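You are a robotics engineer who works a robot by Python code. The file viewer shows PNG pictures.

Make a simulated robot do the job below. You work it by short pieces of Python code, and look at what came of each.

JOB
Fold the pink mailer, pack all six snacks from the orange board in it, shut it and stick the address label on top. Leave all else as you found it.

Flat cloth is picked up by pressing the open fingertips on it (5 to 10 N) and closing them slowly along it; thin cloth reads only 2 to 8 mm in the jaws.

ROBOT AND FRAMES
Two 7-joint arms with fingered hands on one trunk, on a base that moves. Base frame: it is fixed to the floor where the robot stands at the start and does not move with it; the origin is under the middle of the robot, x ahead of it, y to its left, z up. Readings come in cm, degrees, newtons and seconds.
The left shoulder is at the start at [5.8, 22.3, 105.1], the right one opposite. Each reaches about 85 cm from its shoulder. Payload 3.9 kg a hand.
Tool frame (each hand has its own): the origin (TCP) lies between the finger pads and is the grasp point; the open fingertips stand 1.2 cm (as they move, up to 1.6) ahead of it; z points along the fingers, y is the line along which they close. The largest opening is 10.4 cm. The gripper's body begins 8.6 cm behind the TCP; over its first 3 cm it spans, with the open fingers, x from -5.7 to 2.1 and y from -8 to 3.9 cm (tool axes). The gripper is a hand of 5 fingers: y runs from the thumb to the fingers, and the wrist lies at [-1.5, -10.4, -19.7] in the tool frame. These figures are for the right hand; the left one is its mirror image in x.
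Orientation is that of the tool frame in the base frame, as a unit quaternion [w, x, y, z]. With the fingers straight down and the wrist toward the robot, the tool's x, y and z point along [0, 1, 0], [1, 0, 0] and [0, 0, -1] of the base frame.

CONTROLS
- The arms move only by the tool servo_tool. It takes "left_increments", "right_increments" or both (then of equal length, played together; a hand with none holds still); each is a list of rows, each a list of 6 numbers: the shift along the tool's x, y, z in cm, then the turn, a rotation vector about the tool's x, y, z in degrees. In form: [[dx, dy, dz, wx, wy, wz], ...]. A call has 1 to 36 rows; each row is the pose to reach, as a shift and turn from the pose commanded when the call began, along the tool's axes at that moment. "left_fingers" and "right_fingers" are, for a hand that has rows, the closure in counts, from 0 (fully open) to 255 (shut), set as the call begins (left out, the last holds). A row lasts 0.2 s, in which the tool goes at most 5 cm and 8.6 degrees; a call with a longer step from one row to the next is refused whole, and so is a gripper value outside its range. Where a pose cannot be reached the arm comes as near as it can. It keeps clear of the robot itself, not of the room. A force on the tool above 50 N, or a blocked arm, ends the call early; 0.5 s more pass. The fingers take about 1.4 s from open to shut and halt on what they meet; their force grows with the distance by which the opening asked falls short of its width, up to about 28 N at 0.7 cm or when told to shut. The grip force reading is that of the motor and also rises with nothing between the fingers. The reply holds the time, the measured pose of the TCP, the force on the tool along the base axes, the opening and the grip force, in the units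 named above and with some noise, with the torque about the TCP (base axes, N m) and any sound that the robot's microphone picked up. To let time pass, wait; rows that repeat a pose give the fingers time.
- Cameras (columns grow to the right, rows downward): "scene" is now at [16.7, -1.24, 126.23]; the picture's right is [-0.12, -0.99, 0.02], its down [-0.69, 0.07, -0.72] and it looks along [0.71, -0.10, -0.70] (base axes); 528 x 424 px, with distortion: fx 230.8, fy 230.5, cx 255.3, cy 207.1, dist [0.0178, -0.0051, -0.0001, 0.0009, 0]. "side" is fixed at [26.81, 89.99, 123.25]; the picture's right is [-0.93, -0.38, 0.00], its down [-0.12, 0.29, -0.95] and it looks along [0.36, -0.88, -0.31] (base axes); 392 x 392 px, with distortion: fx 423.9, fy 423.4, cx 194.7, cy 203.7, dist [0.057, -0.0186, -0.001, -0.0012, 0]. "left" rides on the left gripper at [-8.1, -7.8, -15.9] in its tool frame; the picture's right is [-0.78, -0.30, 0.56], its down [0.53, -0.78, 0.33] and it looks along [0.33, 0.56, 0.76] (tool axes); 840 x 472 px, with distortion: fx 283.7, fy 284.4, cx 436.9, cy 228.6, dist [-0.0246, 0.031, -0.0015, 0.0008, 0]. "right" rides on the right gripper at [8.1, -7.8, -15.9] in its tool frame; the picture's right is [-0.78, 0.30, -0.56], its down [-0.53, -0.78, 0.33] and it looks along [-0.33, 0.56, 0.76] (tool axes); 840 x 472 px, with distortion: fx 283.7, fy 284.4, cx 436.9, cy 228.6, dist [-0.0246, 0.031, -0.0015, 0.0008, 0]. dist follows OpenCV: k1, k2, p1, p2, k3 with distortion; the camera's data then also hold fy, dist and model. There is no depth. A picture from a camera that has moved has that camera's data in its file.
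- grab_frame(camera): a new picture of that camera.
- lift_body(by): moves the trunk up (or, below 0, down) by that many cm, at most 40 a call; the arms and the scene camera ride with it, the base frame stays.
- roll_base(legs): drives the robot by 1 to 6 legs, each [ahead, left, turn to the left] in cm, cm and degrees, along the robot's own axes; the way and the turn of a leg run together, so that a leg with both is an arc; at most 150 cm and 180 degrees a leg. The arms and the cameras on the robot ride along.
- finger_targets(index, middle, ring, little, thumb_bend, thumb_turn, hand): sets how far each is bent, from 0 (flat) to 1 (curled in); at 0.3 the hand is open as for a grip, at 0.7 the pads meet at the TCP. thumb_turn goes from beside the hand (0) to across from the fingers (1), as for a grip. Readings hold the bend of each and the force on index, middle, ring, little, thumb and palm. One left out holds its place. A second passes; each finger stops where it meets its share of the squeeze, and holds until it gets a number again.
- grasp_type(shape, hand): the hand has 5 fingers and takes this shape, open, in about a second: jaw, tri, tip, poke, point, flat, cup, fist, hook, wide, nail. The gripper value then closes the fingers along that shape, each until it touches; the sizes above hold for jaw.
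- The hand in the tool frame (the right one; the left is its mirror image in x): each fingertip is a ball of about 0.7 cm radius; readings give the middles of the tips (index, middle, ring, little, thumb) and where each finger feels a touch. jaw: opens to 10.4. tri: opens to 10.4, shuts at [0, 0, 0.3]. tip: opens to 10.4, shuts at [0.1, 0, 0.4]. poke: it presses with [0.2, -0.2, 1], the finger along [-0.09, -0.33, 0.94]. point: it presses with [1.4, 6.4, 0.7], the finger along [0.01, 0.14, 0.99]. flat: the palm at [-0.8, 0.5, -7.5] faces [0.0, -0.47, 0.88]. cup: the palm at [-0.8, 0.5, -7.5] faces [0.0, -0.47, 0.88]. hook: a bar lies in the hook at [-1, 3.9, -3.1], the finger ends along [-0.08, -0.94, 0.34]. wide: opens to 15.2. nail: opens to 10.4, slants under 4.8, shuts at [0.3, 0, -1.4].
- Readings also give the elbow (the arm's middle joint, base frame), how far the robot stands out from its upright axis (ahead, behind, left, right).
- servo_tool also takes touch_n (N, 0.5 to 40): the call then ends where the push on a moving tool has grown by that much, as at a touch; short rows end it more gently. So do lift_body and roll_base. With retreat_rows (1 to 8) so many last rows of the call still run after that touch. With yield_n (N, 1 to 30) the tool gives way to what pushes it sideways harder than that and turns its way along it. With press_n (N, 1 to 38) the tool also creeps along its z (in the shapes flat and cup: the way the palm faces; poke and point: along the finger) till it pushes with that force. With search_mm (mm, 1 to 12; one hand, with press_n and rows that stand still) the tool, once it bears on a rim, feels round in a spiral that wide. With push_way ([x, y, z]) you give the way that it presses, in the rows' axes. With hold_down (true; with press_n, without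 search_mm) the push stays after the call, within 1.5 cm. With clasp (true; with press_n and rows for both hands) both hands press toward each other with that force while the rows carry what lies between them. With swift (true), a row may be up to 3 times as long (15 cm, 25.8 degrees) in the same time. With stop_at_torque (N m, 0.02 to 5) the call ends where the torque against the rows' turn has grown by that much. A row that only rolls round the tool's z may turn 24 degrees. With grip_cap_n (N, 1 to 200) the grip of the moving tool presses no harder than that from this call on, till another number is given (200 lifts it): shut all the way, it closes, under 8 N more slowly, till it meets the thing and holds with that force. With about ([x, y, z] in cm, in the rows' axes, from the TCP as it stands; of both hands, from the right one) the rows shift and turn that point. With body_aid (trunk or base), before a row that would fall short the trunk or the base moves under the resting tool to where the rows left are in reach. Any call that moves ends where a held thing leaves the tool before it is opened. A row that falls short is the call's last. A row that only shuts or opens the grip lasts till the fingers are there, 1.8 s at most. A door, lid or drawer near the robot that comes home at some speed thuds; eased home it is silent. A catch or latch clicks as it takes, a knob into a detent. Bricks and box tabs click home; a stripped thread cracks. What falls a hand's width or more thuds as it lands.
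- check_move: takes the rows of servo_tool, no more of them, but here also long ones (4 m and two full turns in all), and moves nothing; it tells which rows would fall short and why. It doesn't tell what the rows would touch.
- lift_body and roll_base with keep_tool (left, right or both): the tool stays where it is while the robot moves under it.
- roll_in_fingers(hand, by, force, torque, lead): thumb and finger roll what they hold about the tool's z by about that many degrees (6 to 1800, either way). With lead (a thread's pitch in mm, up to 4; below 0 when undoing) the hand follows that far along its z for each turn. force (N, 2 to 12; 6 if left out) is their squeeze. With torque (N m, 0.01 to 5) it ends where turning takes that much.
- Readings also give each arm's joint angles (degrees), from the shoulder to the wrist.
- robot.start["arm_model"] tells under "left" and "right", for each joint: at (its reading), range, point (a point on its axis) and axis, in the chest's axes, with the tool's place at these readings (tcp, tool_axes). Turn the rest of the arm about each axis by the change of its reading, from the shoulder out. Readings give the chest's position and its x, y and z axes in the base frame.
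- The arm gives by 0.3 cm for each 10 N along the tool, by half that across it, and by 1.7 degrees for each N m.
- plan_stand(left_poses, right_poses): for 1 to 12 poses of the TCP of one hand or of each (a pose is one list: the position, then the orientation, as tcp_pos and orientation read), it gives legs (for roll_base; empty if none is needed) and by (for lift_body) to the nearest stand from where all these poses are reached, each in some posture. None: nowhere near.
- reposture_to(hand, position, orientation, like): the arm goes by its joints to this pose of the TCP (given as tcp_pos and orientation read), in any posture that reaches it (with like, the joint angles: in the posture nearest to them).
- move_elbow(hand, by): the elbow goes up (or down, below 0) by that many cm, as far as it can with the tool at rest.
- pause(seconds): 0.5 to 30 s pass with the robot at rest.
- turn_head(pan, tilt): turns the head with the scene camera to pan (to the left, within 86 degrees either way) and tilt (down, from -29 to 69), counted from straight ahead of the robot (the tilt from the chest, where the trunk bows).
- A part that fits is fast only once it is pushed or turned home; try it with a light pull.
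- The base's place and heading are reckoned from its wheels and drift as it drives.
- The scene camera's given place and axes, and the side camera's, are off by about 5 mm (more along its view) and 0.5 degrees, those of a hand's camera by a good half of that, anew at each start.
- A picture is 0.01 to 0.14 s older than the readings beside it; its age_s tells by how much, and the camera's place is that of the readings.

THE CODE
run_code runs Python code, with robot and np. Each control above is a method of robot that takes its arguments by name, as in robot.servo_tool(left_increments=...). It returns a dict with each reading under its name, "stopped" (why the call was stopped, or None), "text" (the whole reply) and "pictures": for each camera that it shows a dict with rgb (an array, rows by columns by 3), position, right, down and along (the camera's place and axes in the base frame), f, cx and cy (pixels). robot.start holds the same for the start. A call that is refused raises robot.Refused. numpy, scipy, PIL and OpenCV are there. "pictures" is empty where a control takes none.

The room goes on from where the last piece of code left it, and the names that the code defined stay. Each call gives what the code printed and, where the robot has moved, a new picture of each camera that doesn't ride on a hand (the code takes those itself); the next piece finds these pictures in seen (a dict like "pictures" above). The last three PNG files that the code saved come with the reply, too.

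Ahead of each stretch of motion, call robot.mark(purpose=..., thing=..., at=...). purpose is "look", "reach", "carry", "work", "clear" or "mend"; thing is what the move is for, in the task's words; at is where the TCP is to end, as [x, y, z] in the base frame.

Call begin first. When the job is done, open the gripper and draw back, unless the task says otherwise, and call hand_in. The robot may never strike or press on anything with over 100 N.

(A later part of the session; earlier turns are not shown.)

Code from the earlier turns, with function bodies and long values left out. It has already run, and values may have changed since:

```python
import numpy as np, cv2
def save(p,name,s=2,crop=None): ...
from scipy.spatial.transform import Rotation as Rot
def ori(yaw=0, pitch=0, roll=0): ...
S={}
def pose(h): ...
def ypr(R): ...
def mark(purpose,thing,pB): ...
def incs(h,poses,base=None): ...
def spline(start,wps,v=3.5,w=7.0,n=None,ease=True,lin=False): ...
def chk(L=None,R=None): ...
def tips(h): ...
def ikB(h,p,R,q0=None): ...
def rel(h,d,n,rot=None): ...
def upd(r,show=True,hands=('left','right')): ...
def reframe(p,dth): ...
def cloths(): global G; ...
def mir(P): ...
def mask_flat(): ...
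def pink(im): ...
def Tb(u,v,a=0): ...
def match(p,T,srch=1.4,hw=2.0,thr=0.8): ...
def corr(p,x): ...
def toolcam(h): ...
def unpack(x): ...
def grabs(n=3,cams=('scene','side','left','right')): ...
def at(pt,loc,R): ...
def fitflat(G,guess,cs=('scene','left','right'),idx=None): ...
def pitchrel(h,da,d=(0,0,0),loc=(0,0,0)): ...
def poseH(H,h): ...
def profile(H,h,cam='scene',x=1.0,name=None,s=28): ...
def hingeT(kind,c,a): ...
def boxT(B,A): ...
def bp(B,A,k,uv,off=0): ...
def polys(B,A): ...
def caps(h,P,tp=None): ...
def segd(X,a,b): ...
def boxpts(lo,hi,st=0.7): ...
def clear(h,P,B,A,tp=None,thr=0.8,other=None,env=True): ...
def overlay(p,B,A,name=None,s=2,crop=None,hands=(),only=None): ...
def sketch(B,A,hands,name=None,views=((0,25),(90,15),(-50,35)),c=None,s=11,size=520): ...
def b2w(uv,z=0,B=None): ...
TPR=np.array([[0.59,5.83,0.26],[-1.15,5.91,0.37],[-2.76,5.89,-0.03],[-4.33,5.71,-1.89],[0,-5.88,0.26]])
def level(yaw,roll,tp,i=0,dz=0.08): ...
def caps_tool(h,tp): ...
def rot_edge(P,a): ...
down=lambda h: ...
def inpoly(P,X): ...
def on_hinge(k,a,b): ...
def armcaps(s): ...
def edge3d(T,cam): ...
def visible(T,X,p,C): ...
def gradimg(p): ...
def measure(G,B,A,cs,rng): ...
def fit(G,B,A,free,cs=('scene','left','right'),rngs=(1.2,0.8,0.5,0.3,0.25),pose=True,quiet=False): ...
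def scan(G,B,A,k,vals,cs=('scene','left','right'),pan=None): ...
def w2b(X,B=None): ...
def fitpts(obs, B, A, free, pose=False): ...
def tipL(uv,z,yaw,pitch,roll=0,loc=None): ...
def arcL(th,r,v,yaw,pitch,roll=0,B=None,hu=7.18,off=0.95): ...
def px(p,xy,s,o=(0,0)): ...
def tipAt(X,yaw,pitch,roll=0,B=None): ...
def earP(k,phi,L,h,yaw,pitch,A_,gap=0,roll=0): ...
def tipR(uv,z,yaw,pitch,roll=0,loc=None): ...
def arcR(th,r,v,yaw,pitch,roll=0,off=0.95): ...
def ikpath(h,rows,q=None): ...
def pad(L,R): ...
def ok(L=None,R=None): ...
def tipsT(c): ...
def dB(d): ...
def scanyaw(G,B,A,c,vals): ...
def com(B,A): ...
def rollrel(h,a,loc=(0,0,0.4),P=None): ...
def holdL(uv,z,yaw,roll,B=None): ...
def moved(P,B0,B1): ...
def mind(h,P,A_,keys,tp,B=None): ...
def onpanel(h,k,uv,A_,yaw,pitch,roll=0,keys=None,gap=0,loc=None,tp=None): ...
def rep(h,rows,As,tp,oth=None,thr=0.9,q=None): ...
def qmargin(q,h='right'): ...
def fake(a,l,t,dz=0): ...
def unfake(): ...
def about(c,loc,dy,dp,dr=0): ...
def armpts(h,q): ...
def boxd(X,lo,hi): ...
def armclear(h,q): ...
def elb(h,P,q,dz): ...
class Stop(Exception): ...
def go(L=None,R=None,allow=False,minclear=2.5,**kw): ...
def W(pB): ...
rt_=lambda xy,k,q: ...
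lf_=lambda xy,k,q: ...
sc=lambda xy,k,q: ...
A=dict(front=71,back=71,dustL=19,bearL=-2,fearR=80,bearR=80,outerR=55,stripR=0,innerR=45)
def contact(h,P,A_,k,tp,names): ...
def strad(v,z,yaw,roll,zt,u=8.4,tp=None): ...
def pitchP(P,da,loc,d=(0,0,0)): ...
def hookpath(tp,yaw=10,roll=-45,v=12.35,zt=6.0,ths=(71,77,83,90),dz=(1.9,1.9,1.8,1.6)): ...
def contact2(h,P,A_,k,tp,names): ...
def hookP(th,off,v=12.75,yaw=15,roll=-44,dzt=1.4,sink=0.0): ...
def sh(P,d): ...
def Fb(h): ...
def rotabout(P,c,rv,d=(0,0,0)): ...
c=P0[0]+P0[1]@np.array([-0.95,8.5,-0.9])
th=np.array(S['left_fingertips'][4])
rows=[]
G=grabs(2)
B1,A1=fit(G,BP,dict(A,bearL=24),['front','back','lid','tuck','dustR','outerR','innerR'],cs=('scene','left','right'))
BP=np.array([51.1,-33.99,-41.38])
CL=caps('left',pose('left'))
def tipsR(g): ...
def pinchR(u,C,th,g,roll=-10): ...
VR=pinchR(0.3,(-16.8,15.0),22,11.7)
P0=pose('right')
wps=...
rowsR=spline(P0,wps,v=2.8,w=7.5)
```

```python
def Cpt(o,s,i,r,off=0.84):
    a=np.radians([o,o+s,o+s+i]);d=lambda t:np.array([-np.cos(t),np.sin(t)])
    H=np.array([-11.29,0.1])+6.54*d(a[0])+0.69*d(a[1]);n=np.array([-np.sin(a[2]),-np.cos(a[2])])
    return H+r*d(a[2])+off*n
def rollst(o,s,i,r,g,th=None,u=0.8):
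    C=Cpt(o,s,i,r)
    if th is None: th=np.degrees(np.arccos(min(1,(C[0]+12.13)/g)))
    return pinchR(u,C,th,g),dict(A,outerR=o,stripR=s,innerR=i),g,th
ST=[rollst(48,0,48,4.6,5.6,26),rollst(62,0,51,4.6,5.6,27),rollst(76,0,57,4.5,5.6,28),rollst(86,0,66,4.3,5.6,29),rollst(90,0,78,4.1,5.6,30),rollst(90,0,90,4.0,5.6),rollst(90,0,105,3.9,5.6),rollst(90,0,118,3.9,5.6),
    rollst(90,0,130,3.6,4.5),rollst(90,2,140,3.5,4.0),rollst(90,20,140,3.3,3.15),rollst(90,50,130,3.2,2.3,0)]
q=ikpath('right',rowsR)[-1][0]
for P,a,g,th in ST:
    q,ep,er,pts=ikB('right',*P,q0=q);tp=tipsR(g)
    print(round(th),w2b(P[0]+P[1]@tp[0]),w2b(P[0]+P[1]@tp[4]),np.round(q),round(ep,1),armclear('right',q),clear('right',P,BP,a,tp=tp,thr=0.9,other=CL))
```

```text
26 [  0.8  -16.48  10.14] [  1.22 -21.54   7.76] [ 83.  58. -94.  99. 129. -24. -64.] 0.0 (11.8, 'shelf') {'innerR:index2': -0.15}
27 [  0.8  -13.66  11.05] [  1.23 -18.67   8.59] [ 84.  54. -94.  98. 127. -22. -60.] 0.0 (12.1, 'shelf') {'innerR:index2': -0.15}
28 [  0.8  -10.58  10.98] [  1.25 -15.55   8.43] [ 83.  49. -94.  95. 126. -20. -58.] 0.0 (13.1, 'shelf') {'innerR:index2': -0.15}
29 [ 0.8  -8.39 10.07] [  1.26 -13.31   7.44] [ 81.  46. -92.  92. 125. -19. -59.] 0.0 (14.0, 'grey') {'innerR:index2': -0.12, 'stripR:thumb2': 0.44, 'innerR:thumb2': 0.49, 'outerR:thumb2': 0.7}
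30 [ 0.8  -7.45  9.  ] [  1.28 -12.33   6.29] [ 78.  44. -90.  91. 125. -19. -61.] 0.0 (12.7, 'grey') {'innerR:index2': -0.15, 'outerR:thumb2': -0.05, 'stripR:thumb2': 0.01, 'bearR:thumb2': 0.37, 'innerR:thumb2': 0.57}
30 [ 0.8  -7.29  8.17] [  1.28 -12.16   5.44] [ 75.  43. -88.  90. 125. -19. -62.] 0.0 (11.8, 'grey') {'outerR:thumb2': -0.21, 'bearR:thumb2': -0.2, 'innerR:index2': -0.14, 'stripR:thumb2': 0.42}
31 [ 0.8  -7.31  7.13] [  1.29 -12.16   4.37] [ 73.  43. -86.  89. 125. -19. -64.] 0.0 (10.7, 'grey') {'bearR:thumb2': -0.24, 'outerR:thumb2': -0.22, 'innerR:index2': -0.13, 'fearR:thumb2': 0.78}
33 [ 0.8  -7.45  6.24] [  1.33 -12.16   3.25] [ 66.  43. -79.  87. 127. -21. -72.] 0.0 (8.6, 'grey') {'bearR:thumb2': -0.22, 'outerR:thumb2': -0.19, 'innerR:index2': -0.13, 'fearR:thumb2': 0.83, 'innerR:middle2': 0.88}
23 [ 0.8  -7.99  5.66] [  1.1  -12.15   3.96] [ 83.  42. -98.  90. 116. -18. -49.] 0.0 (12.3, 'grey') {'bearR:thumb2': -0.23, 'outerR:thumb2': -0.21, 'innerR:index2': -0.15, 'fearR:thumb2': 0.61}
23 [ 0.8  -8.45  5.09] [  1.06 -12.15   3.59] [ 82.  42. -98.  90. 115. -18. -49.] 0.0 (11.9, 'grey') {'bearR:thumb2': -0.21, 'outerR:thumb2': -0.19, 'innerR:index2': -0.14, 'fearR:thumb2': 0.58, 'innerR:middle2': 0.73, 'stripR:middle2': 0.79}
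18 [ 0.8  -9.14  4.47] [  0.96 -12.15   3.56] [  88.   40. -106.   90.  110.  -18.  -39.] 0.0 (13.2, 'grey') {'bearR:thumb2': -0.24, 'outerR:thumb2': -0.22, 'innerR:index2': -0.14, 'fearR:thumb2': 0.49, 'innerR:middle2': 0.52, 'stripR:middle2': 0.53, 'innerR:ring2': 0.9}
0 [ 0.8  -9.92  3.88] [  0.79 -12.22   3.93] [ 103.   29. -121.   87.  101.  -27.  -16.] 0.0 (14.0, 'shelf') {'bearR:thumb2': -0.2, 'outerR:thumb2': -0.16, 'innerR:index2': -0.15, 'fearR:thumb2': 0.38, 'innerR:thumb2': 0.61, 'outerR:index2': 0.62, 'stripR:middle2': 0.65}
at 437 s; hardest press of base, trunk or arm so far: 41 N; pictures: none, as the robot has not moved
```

```python
P0=pose('left');c=P0[0]+P0[1]@np.array([-0.87,8.48,-1.0]);ax=Rot.from_euler('z',7,degrees=True).apply(dB((0,1)))
rowsL=[rotabout(P0,c,-ax*p_) for p_ in(0.8,1.5)]
mark('work','pink mailer (hold both walls)',rowsL[-1][0])
go(L=rowsL,touch_n=4,allow=True)
print(w2b(tips('left'))[[0,4]],S['left_finger forces'],Fb('left'))
if S['left_finger forces'][0]>2.5:
    mark('reach','pink mailer (right side flap)',VR[0])
    go(R=spline(pose('right'),wps,v=2.8,w=7.5))
    upd(robot.grasp_type(shape='tip',hand='right'))
G=grabs(2);print(w2b(tips('left'))[[0,4]],S['left_finger forces'],Fb('left'),S['right_fingertips'])
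B1,A1=fit(G,BP,A,['front','back','lid','outerR','innerR','fearR','bearR','bearL'],cs=('scene','left','right'))
overlay(G['left'],B1,A1,'a.png',1.5);overlay(G['right'],B1,A1,'b.png',1.5);overlay(G['scene'],B1,A1,'c.png',4,(90,90,300,270))
```

```text
t 438.2 stopped: None
   left_touch : [[-0.89, 8.49, -0.96], None, None, None, [-0.35, -5.2, -0.88]]
   right_still pressing with : 14
   right_touch : [None, [-0.71, 6.24, 1.21], None, None, None]
   hardest press of base, trunk or arm so far : 41 N
   stops so far : 1
  left B [ 57.38 -24.02   5.35] ypr [-28.02  -3.92 -45.38] F [-0.65  1.68  7.7 ] gap 13.38 ff [4.9, 0.0, 0.1, 0.0, 2.7, 0.1] q [ 60.  34. -51.  62.  98. -54.   9.]
  right B [ 44.18 -35.65   1.47] ypr [-32.    -2.07  -6.12] F [-1.46 -0.6  14.7 ] gap 9.48 ff [0.0, 13.8, 0.2, 0.0, 0.1, 0.0] q [  94.    7. -110.   83.   58.  -79.   98.]
  elbow left [31.01  9.91 18.3 ] (4.4, 'disp')
[[ 6.45 13.2   6.56]
 [-8.02 10.25  5.87]] [4.9, 0.0, 0.1, 0.0, 2.7, 0.1] [-1.6   0.83  7.7 ]
t 442.8 stopped: None
   left_touch : [[-0.9, 8.47, -0.91], None, None, None, [-0.49, -5.3, -0.88]]
   hardest press of base, trunk or arm so far : 41 N
   stops so far : 1
  left B [ 57.43 -24.02   5.15] ypr [-28.03  -3.66 -45.25] F [-0.91  1.43  6.6 ] gap 13.45 ff [6.3, 0.0, 0.1, 0.0, 2.2, 0.0] q [ 60.  34. -51.  62.  98. -54.   8.]
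  right B [ 36.9  -51.47  12.05] ypr [48.71 21.86 -8.07] F [-0.64  0.35 -0.1 ] gap 9.47 ff [0.0, 0.1, 0.0, 0.0, 0.0, 0.1] q [ 92.  62. -98. 102. 128. -30. -57.]
  elbow right [ -3.2  -73.61  31.43] (9.1, 'shelf')
t 444.1 stopped: None
   left_touch : [[-0.95, 8.49, -0.92], None, None, None, [-0.54, -5.24, -0.94]]
   hardest press of base, trunk or arm so far : 41 N
   stops so far : 1
  left B [ 57.44 -24.02   5.15] ypr [-28.03  -3.66 -45.25] F [-1.9   1.14  6.4 ] gap 13.45 ff [6.1, 0.0, 0.0, 0.0, 2.2, 0.0] q [ 60.  34. -51.  62.  98. -54.   8.]
  right B [ 36.91 -51.49  12.04] ypr [48.71 21.86 -8.07] F [0.28 0.35 0.5 ] gap 9.73 ff [0.0, 0.1, 0.0, 0.0, 0.0, 0.0] q [ 92.  62. -98. 102. 128. -30. -57.]
[[ 6.53 13.28  6.46]
 [-8.03 10.22  5.61]] [6.1, 0.0, 0.0, 0.0, 2.2, 0.0] [-2.18 -0.4   6.4 ] [[0.03, 5.77, 0.18], [-0.93, -0.37, -4.5], [-2.55, -0.65, -5.21], [-3.7, -1.01, -5.65], [0.02, -5.92, 0.07]]
fit [ 51.13 -34.08 -40.83] {'front': 93.2, 'back': 91.3, 'lid': 1.0, 'outerR': 48.5, 'innerR': 49.1, 'fearR': 88.8, 'bearR': 87.7, 'bearL': 20.0} [('scene', 385, 385, 0.99), ('left', 280, 280, 0.95), ('right', 290, 290, 0.97)] med 0.14
at 448 s; hardest press of base, trunk or arm so far: 41 N; pictures: scene, side, a.png, b.png, c.png
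```

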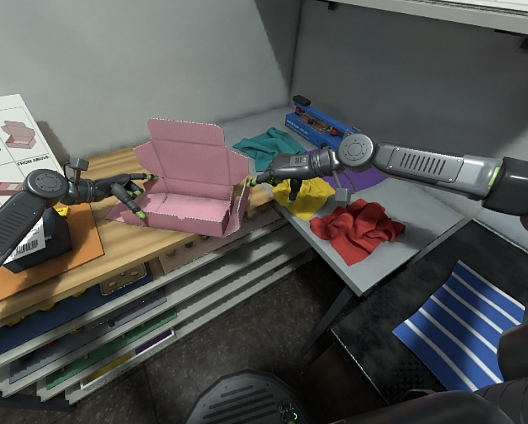

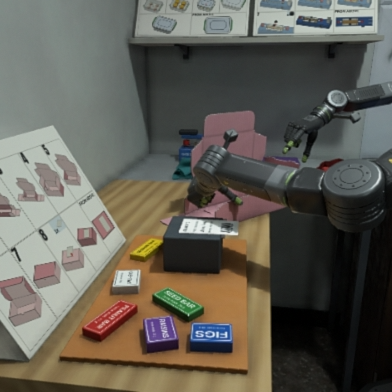

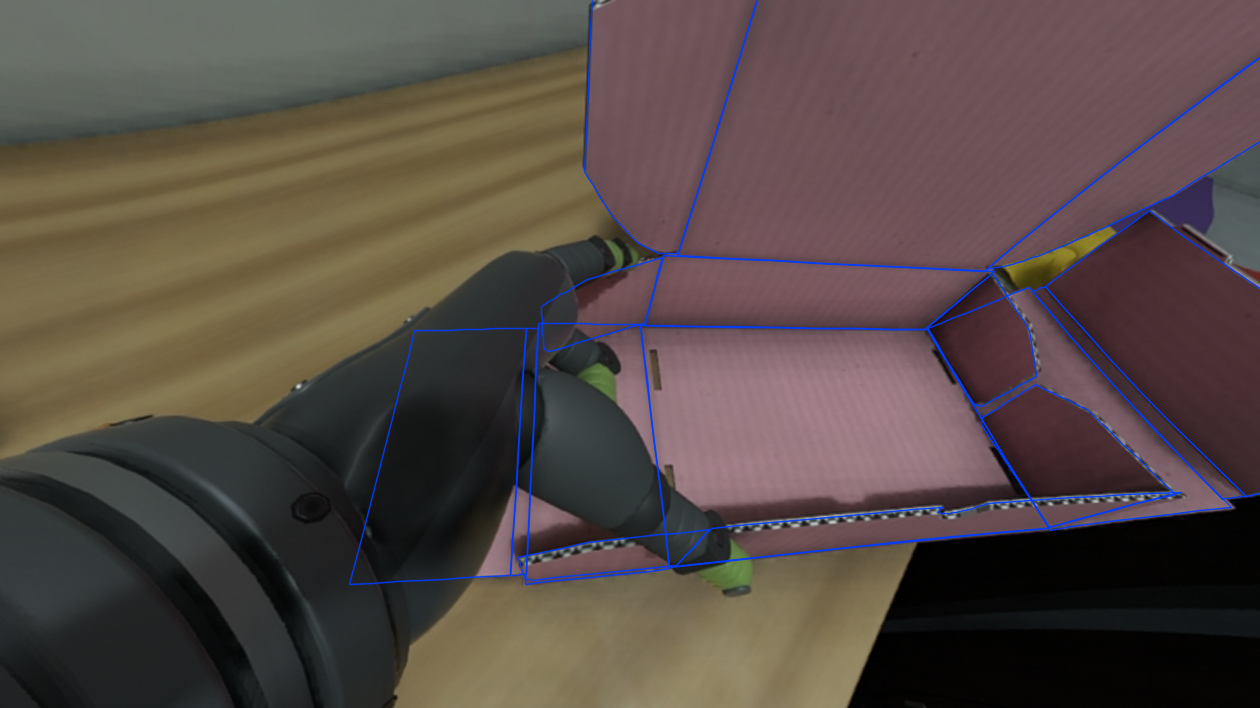

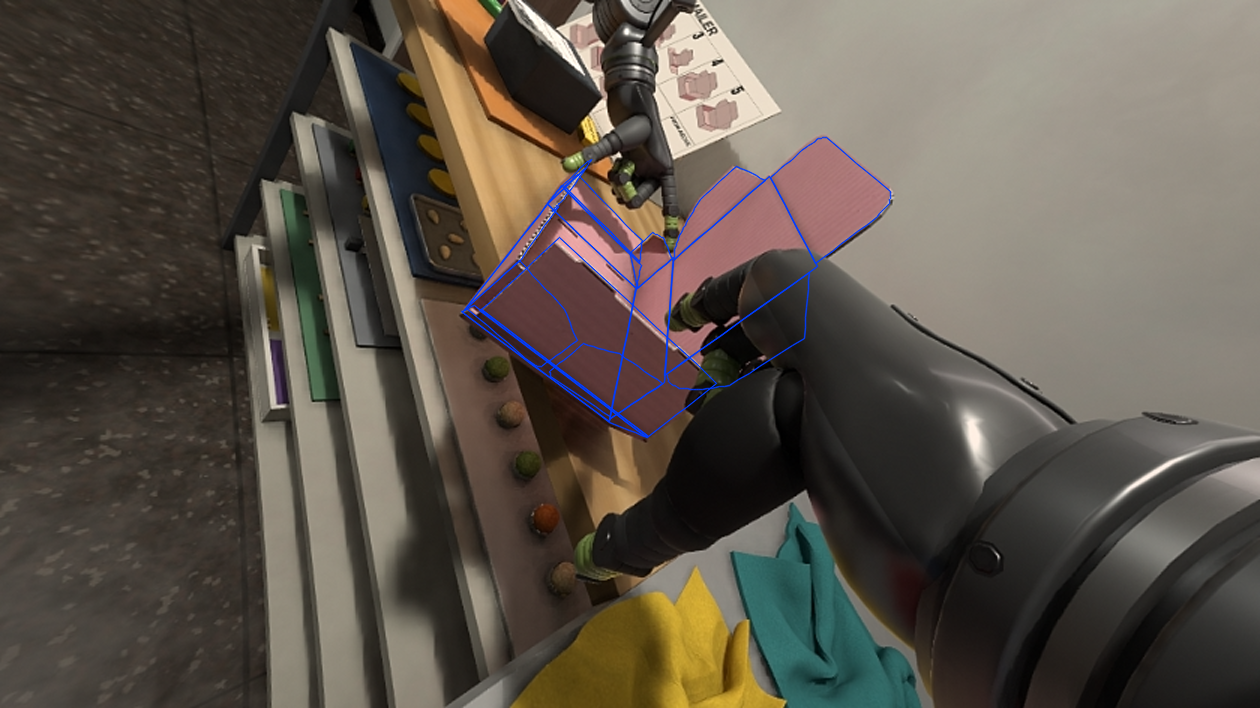

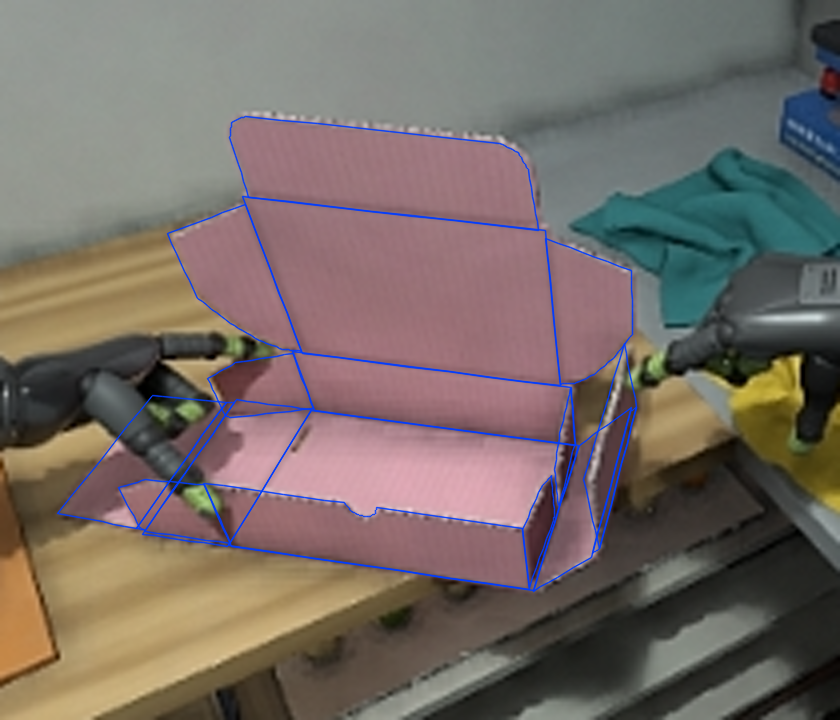

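```python
B1,A1=fit(G,B1,A1,['front','back','lid','tuck','dustR','outerR','innerR'],cs=('scene','left','right'))
save(G['left'],'a.png',5,(620,70,840,260));save(G['scene'],'b.png',12,(220,140,280,215));save(G['right'],'c.png',5,(380,170,560,310))
print(w2b(bp(B1,A1,'innerR',(6.54,-24.86)),B1),[w2b(bp(B1,A1,'dustR',q,0.12),B1) for q in((17.13,-14.36),(19.6,-15.79))])
```

```text
fit [ 51.13 -34.08 -40.78] {'front': 96.2, 'back': 91.1, 'lid': 1.4, 'tuck': -0.0, 'dustR': 0.4, 'outerR': 48.2, 'innerR': 46.6} [('scene', 383, 383, 0.99), ('left', 279, 279, 0.96), ('right', 299, 302, 0.95)] med 0.16
[  6.54 -15.58  11.81] [array([  6.75, -14.36,  10.04]), array([  6.64, -15.79,  12.51])]
at 448 s; hardest press of base, trunk or arm so far: 41 N; pictures: a.png, b.png, c.png
```

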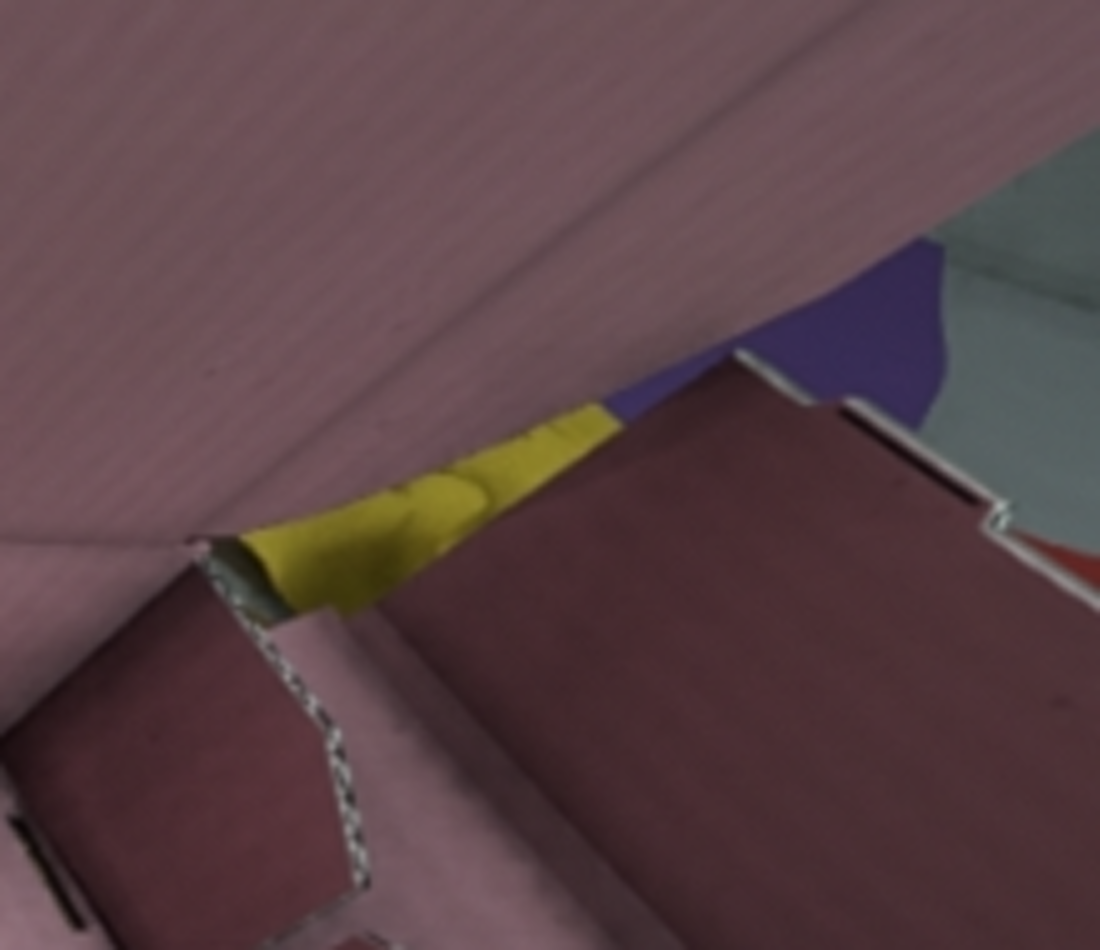

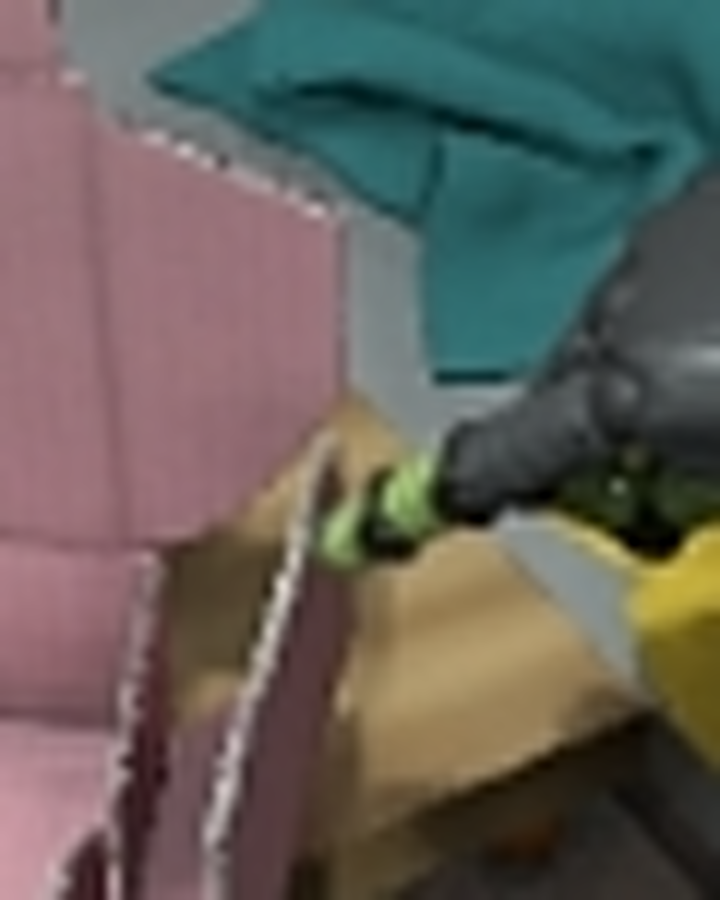

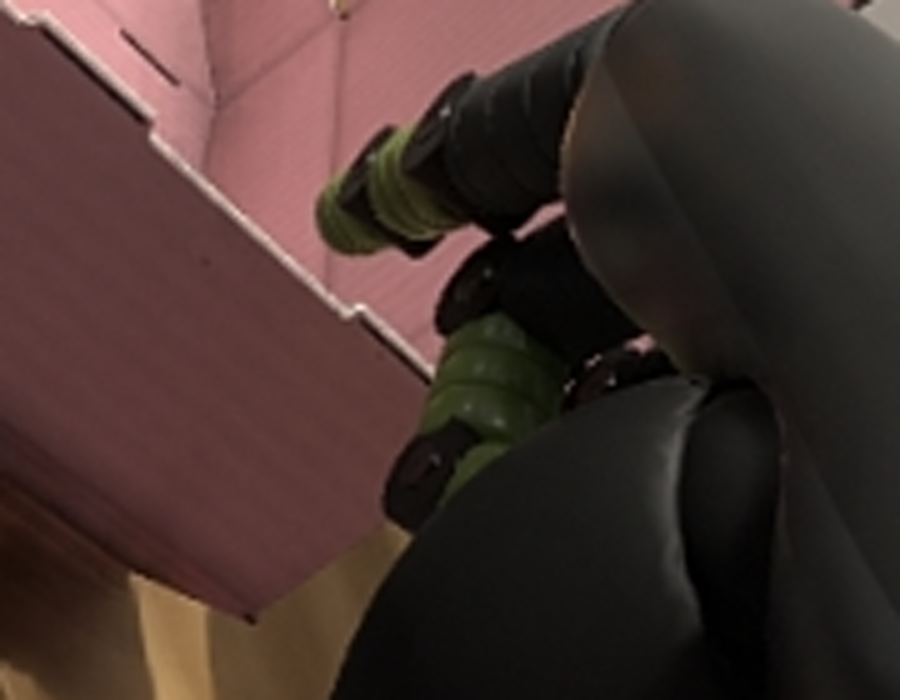

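```python
BP=np.array([51.13,-34.08,-40.85])
P0=pose('left');c=P0[0]+P0[1]@np.array([-0.9,8.48,-0.95]);ax=Rot.from_euler('z',7,degrees=True).apply(dB((0,1)))
rowsL=[rotabout(P0,c,ax*1.5*f,dB((0.5*f,0.05*f))) for f in(0.35,0.7,1)]
PRE=pinchR(0.8,Cpt(48,0,47,4.6)+np.array([-0.8,0]),26,5.6)
rowsR=spline(pose('right'),[pinchR(0.7,(-18.6,12.2),25,5.6),PRE],v=1.2,w=4)
mark('reach','pink mailer (right side flap)',PRE[0])
go(L=rowsL,R=rowsR,rf=151)
G=grabs(2);print(w2b(tips('left'))[[0,4]],S['left_finger forces'],Fb('left'),S['right_fingertips'],w2b(tips('right'))[[0,4]])
B1,A1=fit(G,BP,dict(A,outerR=48,innerR=47,bearL=18),['front','back','lid','outerR','innerR','bearL'],cs=('scene','left','right'))
print(w2b(bp(B1,A1,'innerR',(6.54,-24.86)),B1),[w2b(bp(B1,A1,'dustR',q,0.12),B1) for q in((17.13,-14.36),(19.6,-15.79))])
overlay(G['left'],B1,A1,'a.png',1.5);overlay(G['right'],B1,A1,'b.png',2,(200,50,650,400))
```

```text
t 450.7 stopped: None
   left_touch : [[-0.93, 8.48, -0.89], None, None, None, [-0.54, -5.37, -0.96]]
   hardest press of base, trunk or arm so far : 41 N
   stops so far : 1
  left B [ 57.81 -24.45   5.39] ypr [-26.98  -5.13 -45.54] F [-0.96  1.24  5.8 ] gap 13.5 ff [6.0, 0.1, 0.1, 0.0, 2.5, 0.0] q [ 61.  33. -52.  60.  98. -55.   9.]
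  right B [ 38.67 -49.98   9.26] ypr [49.15 25.85 -9.63] F [-0.05  0.22  0.1 ] gap 3.63 ff [0.1, 0.0, 0.0, 0.0, 0.0, 0.0] q [ 82.  59. -93.  99. 131. -25. -66.]
  elbow left [31.46  9.17 18.44] (4.8, 'disp')
  elbow right [ -2.1  -72.96  28.78] (11.4, 'shelf')
[[ 7.15 13.19  6.55]
 [-7.61 10.3   5.98]] [6.0, 0.1, 0.1, 0.0, 2.5, 0.0] [-1.53  0.31  5.8 ] [[0.16, 2.08, 0.27], [-0.85, -0.43, -4.83], [-2.53, -0.7, -5.62], [-3.64, -0.8, -6.32], [-0.1, -2.48, 0.32]] [[  0.71 -18.19   9.89]
 [  1.31 -22.27   7.93]]
fit [ 51.52 -34.51 -40.58] {'front': 86.5, 'back': 90.4, 'lid': 1.5, 'outerR': 49.4, 'innerR': 44.0, 'bearL': 17.0} [('scene', 389, 390, 0.95), ('left', 273, 278, 0.92), ('right', 247, 253, 0.94)] med 0.17
[  6.54 -15.62  11.92] [array([  6.9 , -14.36,  10.04]), array([  6.82, -15.79,  12.51])]
at 451 s; hardest press of base, trunk or arm so far: 41 N; pictures: scene, side, a.png, b.png
```

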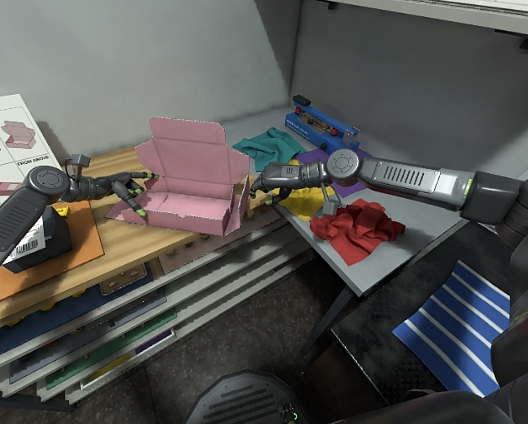

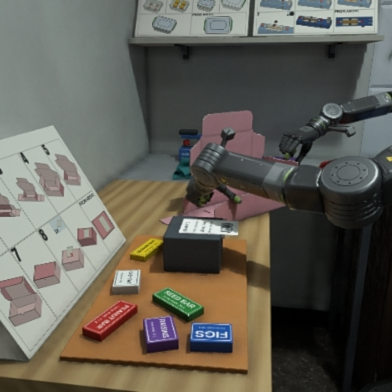

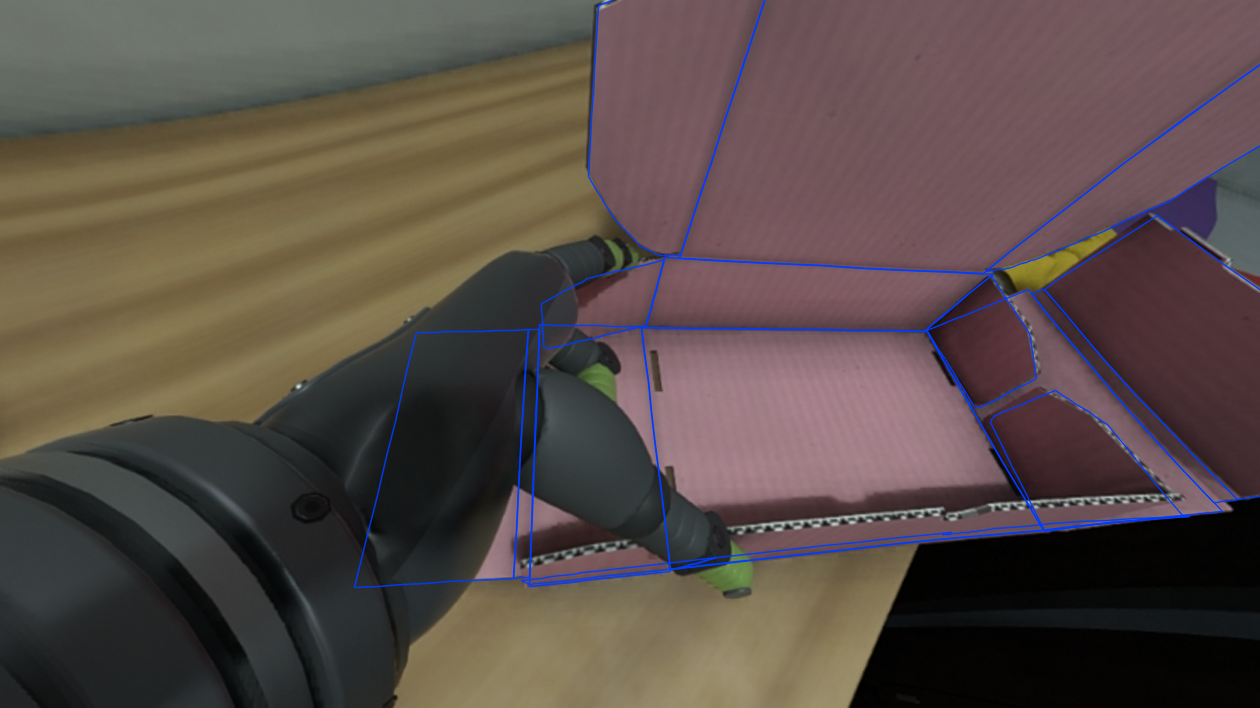

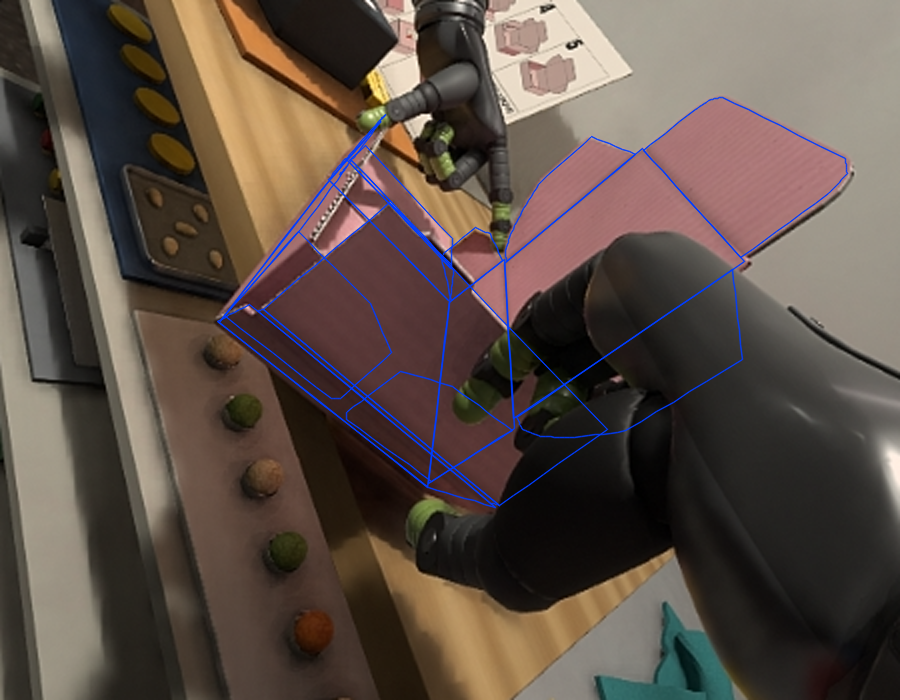

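```python
B1,A1=fit(G,B1,dict(A1,front=92.5),['back','lid','outerR','innerR'],cs=('scene','left','right'))
print(w2b(bp(B1,A1,'innerR',(6.54,-24.86)),B1),[w2b(bp(B1,A1,'dustR',q,0.12),B1) for q in((17.13,-14.36),(19.6,-15.79))])
for cs in (('scene',),('left',),('right',)): fit(G,B1,A1,['back','lid','front'],cs=cs)
P=pose('right');C=[('t',P[0]+P[1]@np.array(t),P[0]+P[1]@np.array(t),0.7) for t in(S['right_fingertips'][0],S['right_fingertips'][4],S['right_fingertips'][1])]
overlay(G['right'],B1,A1,'b.png',3,(300,130,600,380),hands=[C])
print(S['right_bend'])
```

```text
fit [ 51.55 -34.53 -40.59] {'back': 90.4, 'lid': 1.6, 'outerR': 49.4, 'innerR': 44.0} [('scene', 383, 383, 0.98), ('left', 282, 282, 0.93), ('right', 252, 252, 0.98)] med 0.14
[  6.54 -15.62  11.92] [array([  6.89, -14.36,  10.04]), array([  6.81, -15.79,  12.51])]
fit [ 51.37 -34.4  -40.74] {'back': 90.5, 'lid': 0.1, 'front': 95.4} [('scene', 381, 381, 0.99)] med 0.12
fit [ 51.56 -34.53 -40.53] {'back': 90.0, 'lid': 2.4, 'front': 94.1} [('left', 279, 279, 0.97)] med 0.28
fit [ 51.44 -34.53 -40.67] {'back': 91.3, 'lid': 0.3, 'front': 96.4} [('right', 257, 259, 0.97)] med 0.13
[0.6, 0.94, 0.96, 0.97, 0.56, 1.0]
at 451 s; hardest press of base, trunk or arm so far: 41 N; pictures: b.png
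```

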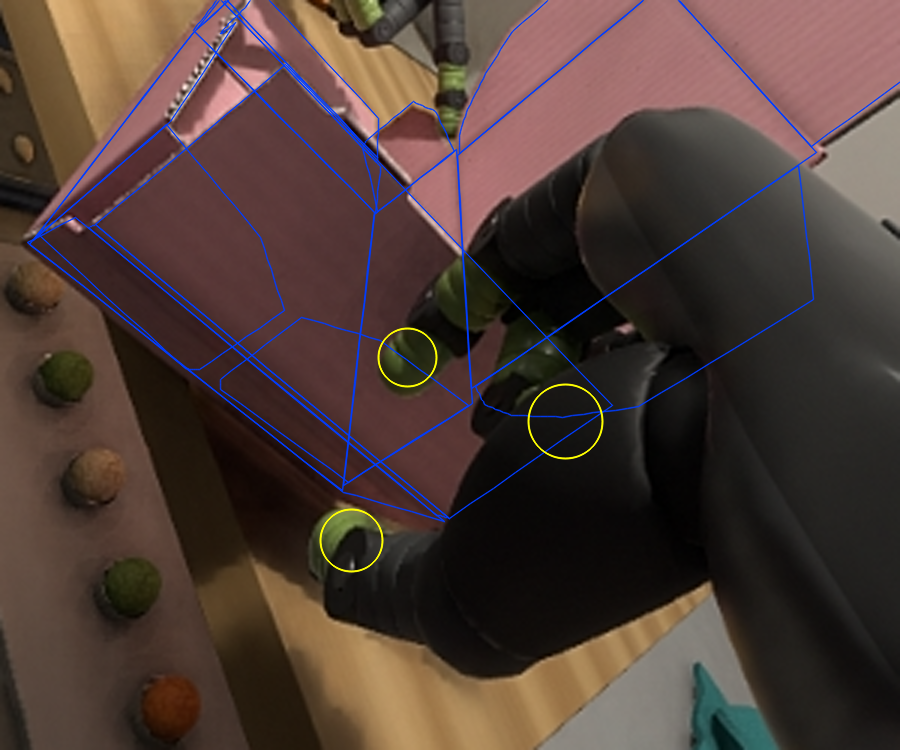

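```python
BP=np.array([51.48,-34.5,-40.62]);A.update(front=92,back=90.5,lid=1,bearL=18,outerR=49,innerR=45,fearR=88,bearR=88)
ST=[rollst(49,0,45,4.6,5.8,26),rollst(62,0,50,4.6,5.8,27),rollst(76,0,57,4.5,5.8,28),rollst(86,0,66,4.3,5.8,29),rollst(89,0,74,4.15,5.8,30)]
rowsR=spline(pose('right'),[s[0] for s in ST],v=0.9,w=3,ease=False);print(len(rowsR))
mark('work','pink mailer (right side wall up)',rowsR[-1][0])
go(R=rowsR,rf=133,touch_n=4.5,allow=True)
def look(free,a=None,n=2,cs=('scene','left','right')):
    global G,B1,A1
    G=grabs(n);B1,A1=fit(G,BP,A if a is None else a,free,cs=cs)
    print('L',w2b(tips('left'),B1)[[0,4]].round(2).tolist(),S['left_finger forces'],Fb('left'));print('R',w2b(tips('right'),B1)[[0,1,4]].round(2).tolist(),S['right_finger forces'],Fb('right'),S['right_fingertips'])
look(['back','outerR','innerR'],dict(A,outerR=90,innerR=72,fearR=91,bearR=91))
overlay(G['left'],B1,A1,'a.png',3,(520,100,840,400));overlay(G['right'],B1,A1,'b.png',2,(200,50,650,400))
```

```text
12
t 455.5 stopped: None
   left_touch : [[-0.99, 8.6, -0.89], None, None, None, [-0.41, -5.43, -0.82]]
   right_touch : [[0.14, 3.44, 1.18], None, None, None, None]
   hardest press of base, trunk or arm so far : 41 N
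   stops so far : 1
  left B [ 57.83 -24.42   5.37] ypr [-26.98  -5.13 -45.54] F [-0.88  1.12  5.8 ] gap 13.49 ff [6.1, 0.0, 0.1, 0.0, 2.2, 0.0] q [ 61.  33. -52.  60.  98. -55.   9.]
  right B [ 45.42 -42.95   8.56] ypr [ 49.47  30.19 -10.17] F [-0.73 -0.97  1.  ] gap 4.98 ff [1.2, 0.1, 0.0, 0.1, 0.1, 0.0] q [ 79.  44. -91.  89. 131. -20. -67.]
  elbow right [  5.56 -69.38  26.21] (13.1, 'grey')
fit [ 51.46 -34.53 -40.76] {'back': 91.2, 'outerR': 92.7, 'innerR': 69.3} [('scene', 324, 324, 0.97), ('left', 281, 283, 0.88), ('right', 262, 281, 0.8)] med 0.23
L [[6.63, 13.28, 6.62], [-8.14, 10.47, 5.96]] [6.1, 0.0, 0.1, 0.0, 2.2, 0.0] [-1.39  0.27  5.8 ]
R [[0.88, -7.33, 9.84], [1.23, -12.96, 12.6], [1.29, -13.02, 6.67]] [1.2, 0.1, 0.0, 0.1, 0.1, 0.0] [ 0.08 -1.21  1.  ] [[-0.19, 3.23, 0.41], [-1.0, -0.3, -4.72], [-2.51, -0.76, -5.48], [-3.67, -0.76, -6.22], [-0.01, -3.3, 0.3]]
at 455 s; hardest press of base, trunk or arm so far: 41 N; pictures: scene, side, a.png, b.png
```

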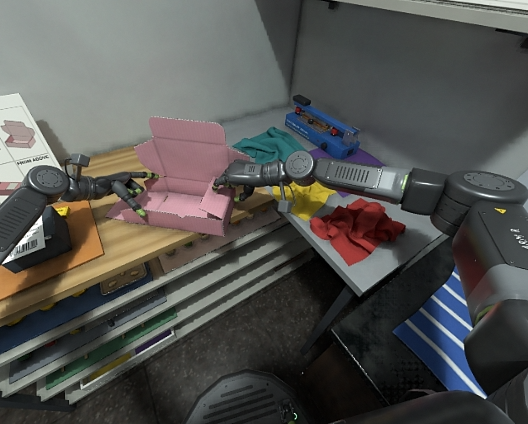

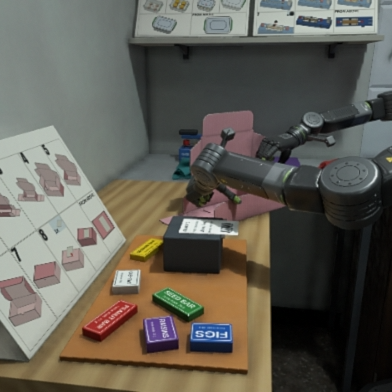

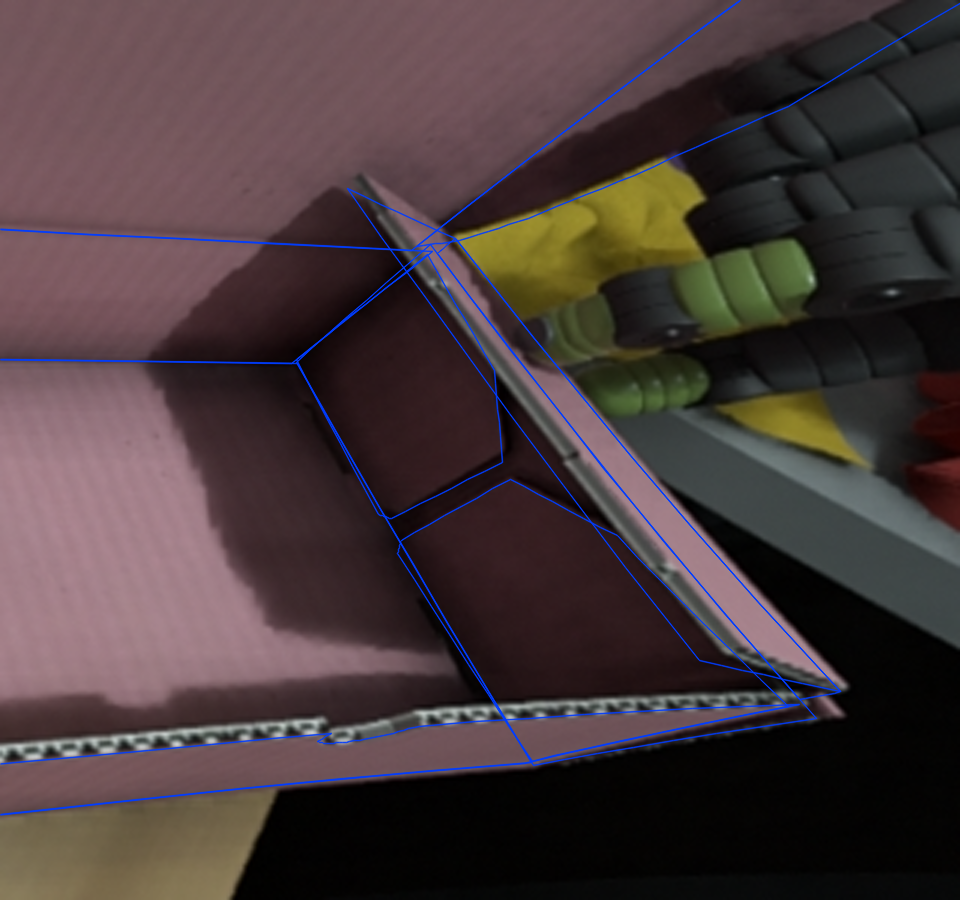

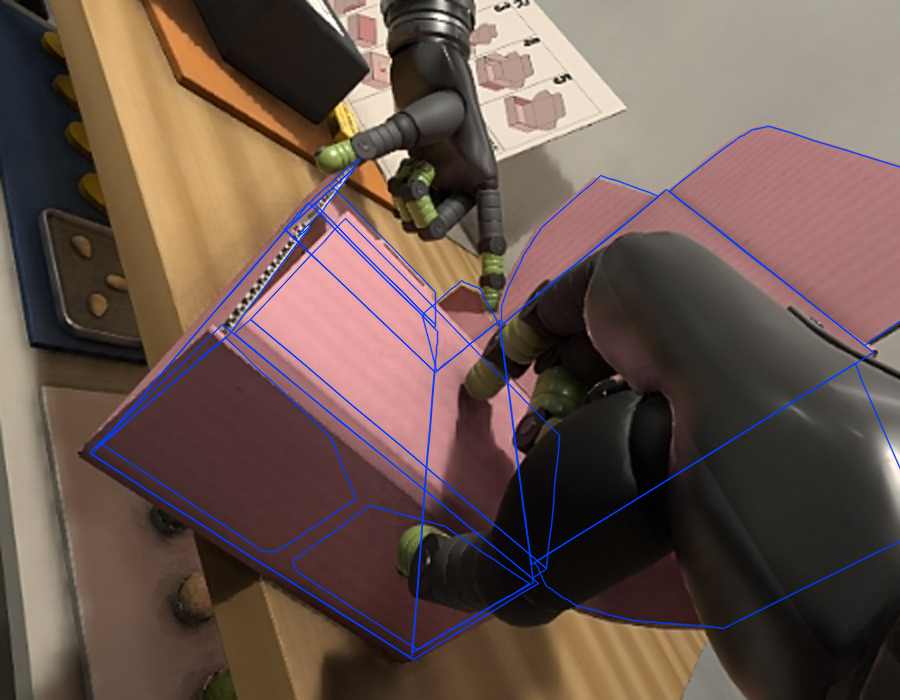

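```python
ST=[rollst(90,0,80,4.15,5.7,30),rollst(90,0,90,4.1,5.7),rollst(90,0,102,4.0,5.7),rollst(90,0,113,4.0,5.7)]
rowsR=spline(pose('right'),[s[0] for s in ST],v=0.6,w=3,ease=False);print(len(rowsR),[round(s[3]) for s in ST])
mark('work','pink mailer (roll the right inner wall)',rowsR[-1][0])
go(R=rowsR,rf=152,touch_n=6,allow=True)
look(['back','outerR','innerR'],dict(A,outerR=90,innerR=110,fearR=91,bearR=91))
overlay(G['left'],B1,A1,'a.png',3,(520,100,840,400));overlay(G['right'],B1,A1,'b.png',2,(200,50,650,400))
```

```text
6 [30, 30, 30, 32]
t 456.7 stopped: stopped in row 3 (right hand): the force on the tool changed by as much as was asked; the commanded pose now lies on the row's line, as far along as the tool got
   left_touch : [[-0.73, 8.42, -0.8], None, None, None, [-0.19, -5.3, -0.75]]
   right_touch : [[0.16, 3.67, 1.12], None, None, None, None]
   hardest press of base, trunk or arm so far : 41 N
   stops so far : 1
  left B [ 58.02 -24.39   5.48] ypr [-27.37  -4.61 -45.51] F [-0.61  1.88  2.3 ] gap 13.26 ff [3.0, 0.0, 0.0, 0.0, 1.6, 0.0] q [ 61.  34. -51.  60.  98. -55.   9.]
  right B [ 45.73 -42.87   7.93] ypr [ 49.41  30.25 -10.28] F [-0.78 -0.75  1.2 ] gap 4.85 ff [0.9, 0.0, 0.1, 0.0, 0.0, 0.0] q [ 78.  44. -90.  89. 130. -20. -67.]
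  elbow right [  5.92 -69.03  25.9 ] (12.5, 'grey')
fit [ 51.56 -34.42 -41.26] {'back': 92.4, 'outerR': 92.9, 'innerR': 112.6} [('scene', 304, 314, 0.94), ('left', 204, 204, 0.86), ('right', 278, 325, 0.7)] med 0.22
L [[6.51, 13.38, 6.53], [-8.06, 10.49, 6.01]] [3.0, 0.0, 0.0, 0.0, 1.6, 0.0] [-1.68  1.03  2.3 ]
R [[0.99, -7.12, 9.23], [1.51, -12.83, 11.97], [1.55, -12.65, 6.14]] [0.9, 0.0, 0.1, 0.0, 0.0, 0.0] [-0.1  -1.08  1.2 ] [[-0.07, 3.31, 0.42], [-1.0, -0.3, -4.72], [-2.51, -0.76, -5.48], [-3.67, -0.76, -6.22], [0.0, -3.04, 0.33]]
at 457 s; hardest press of base, trunk or arm so far: 41 N; pictures: scene, side, a.png, b.png
```

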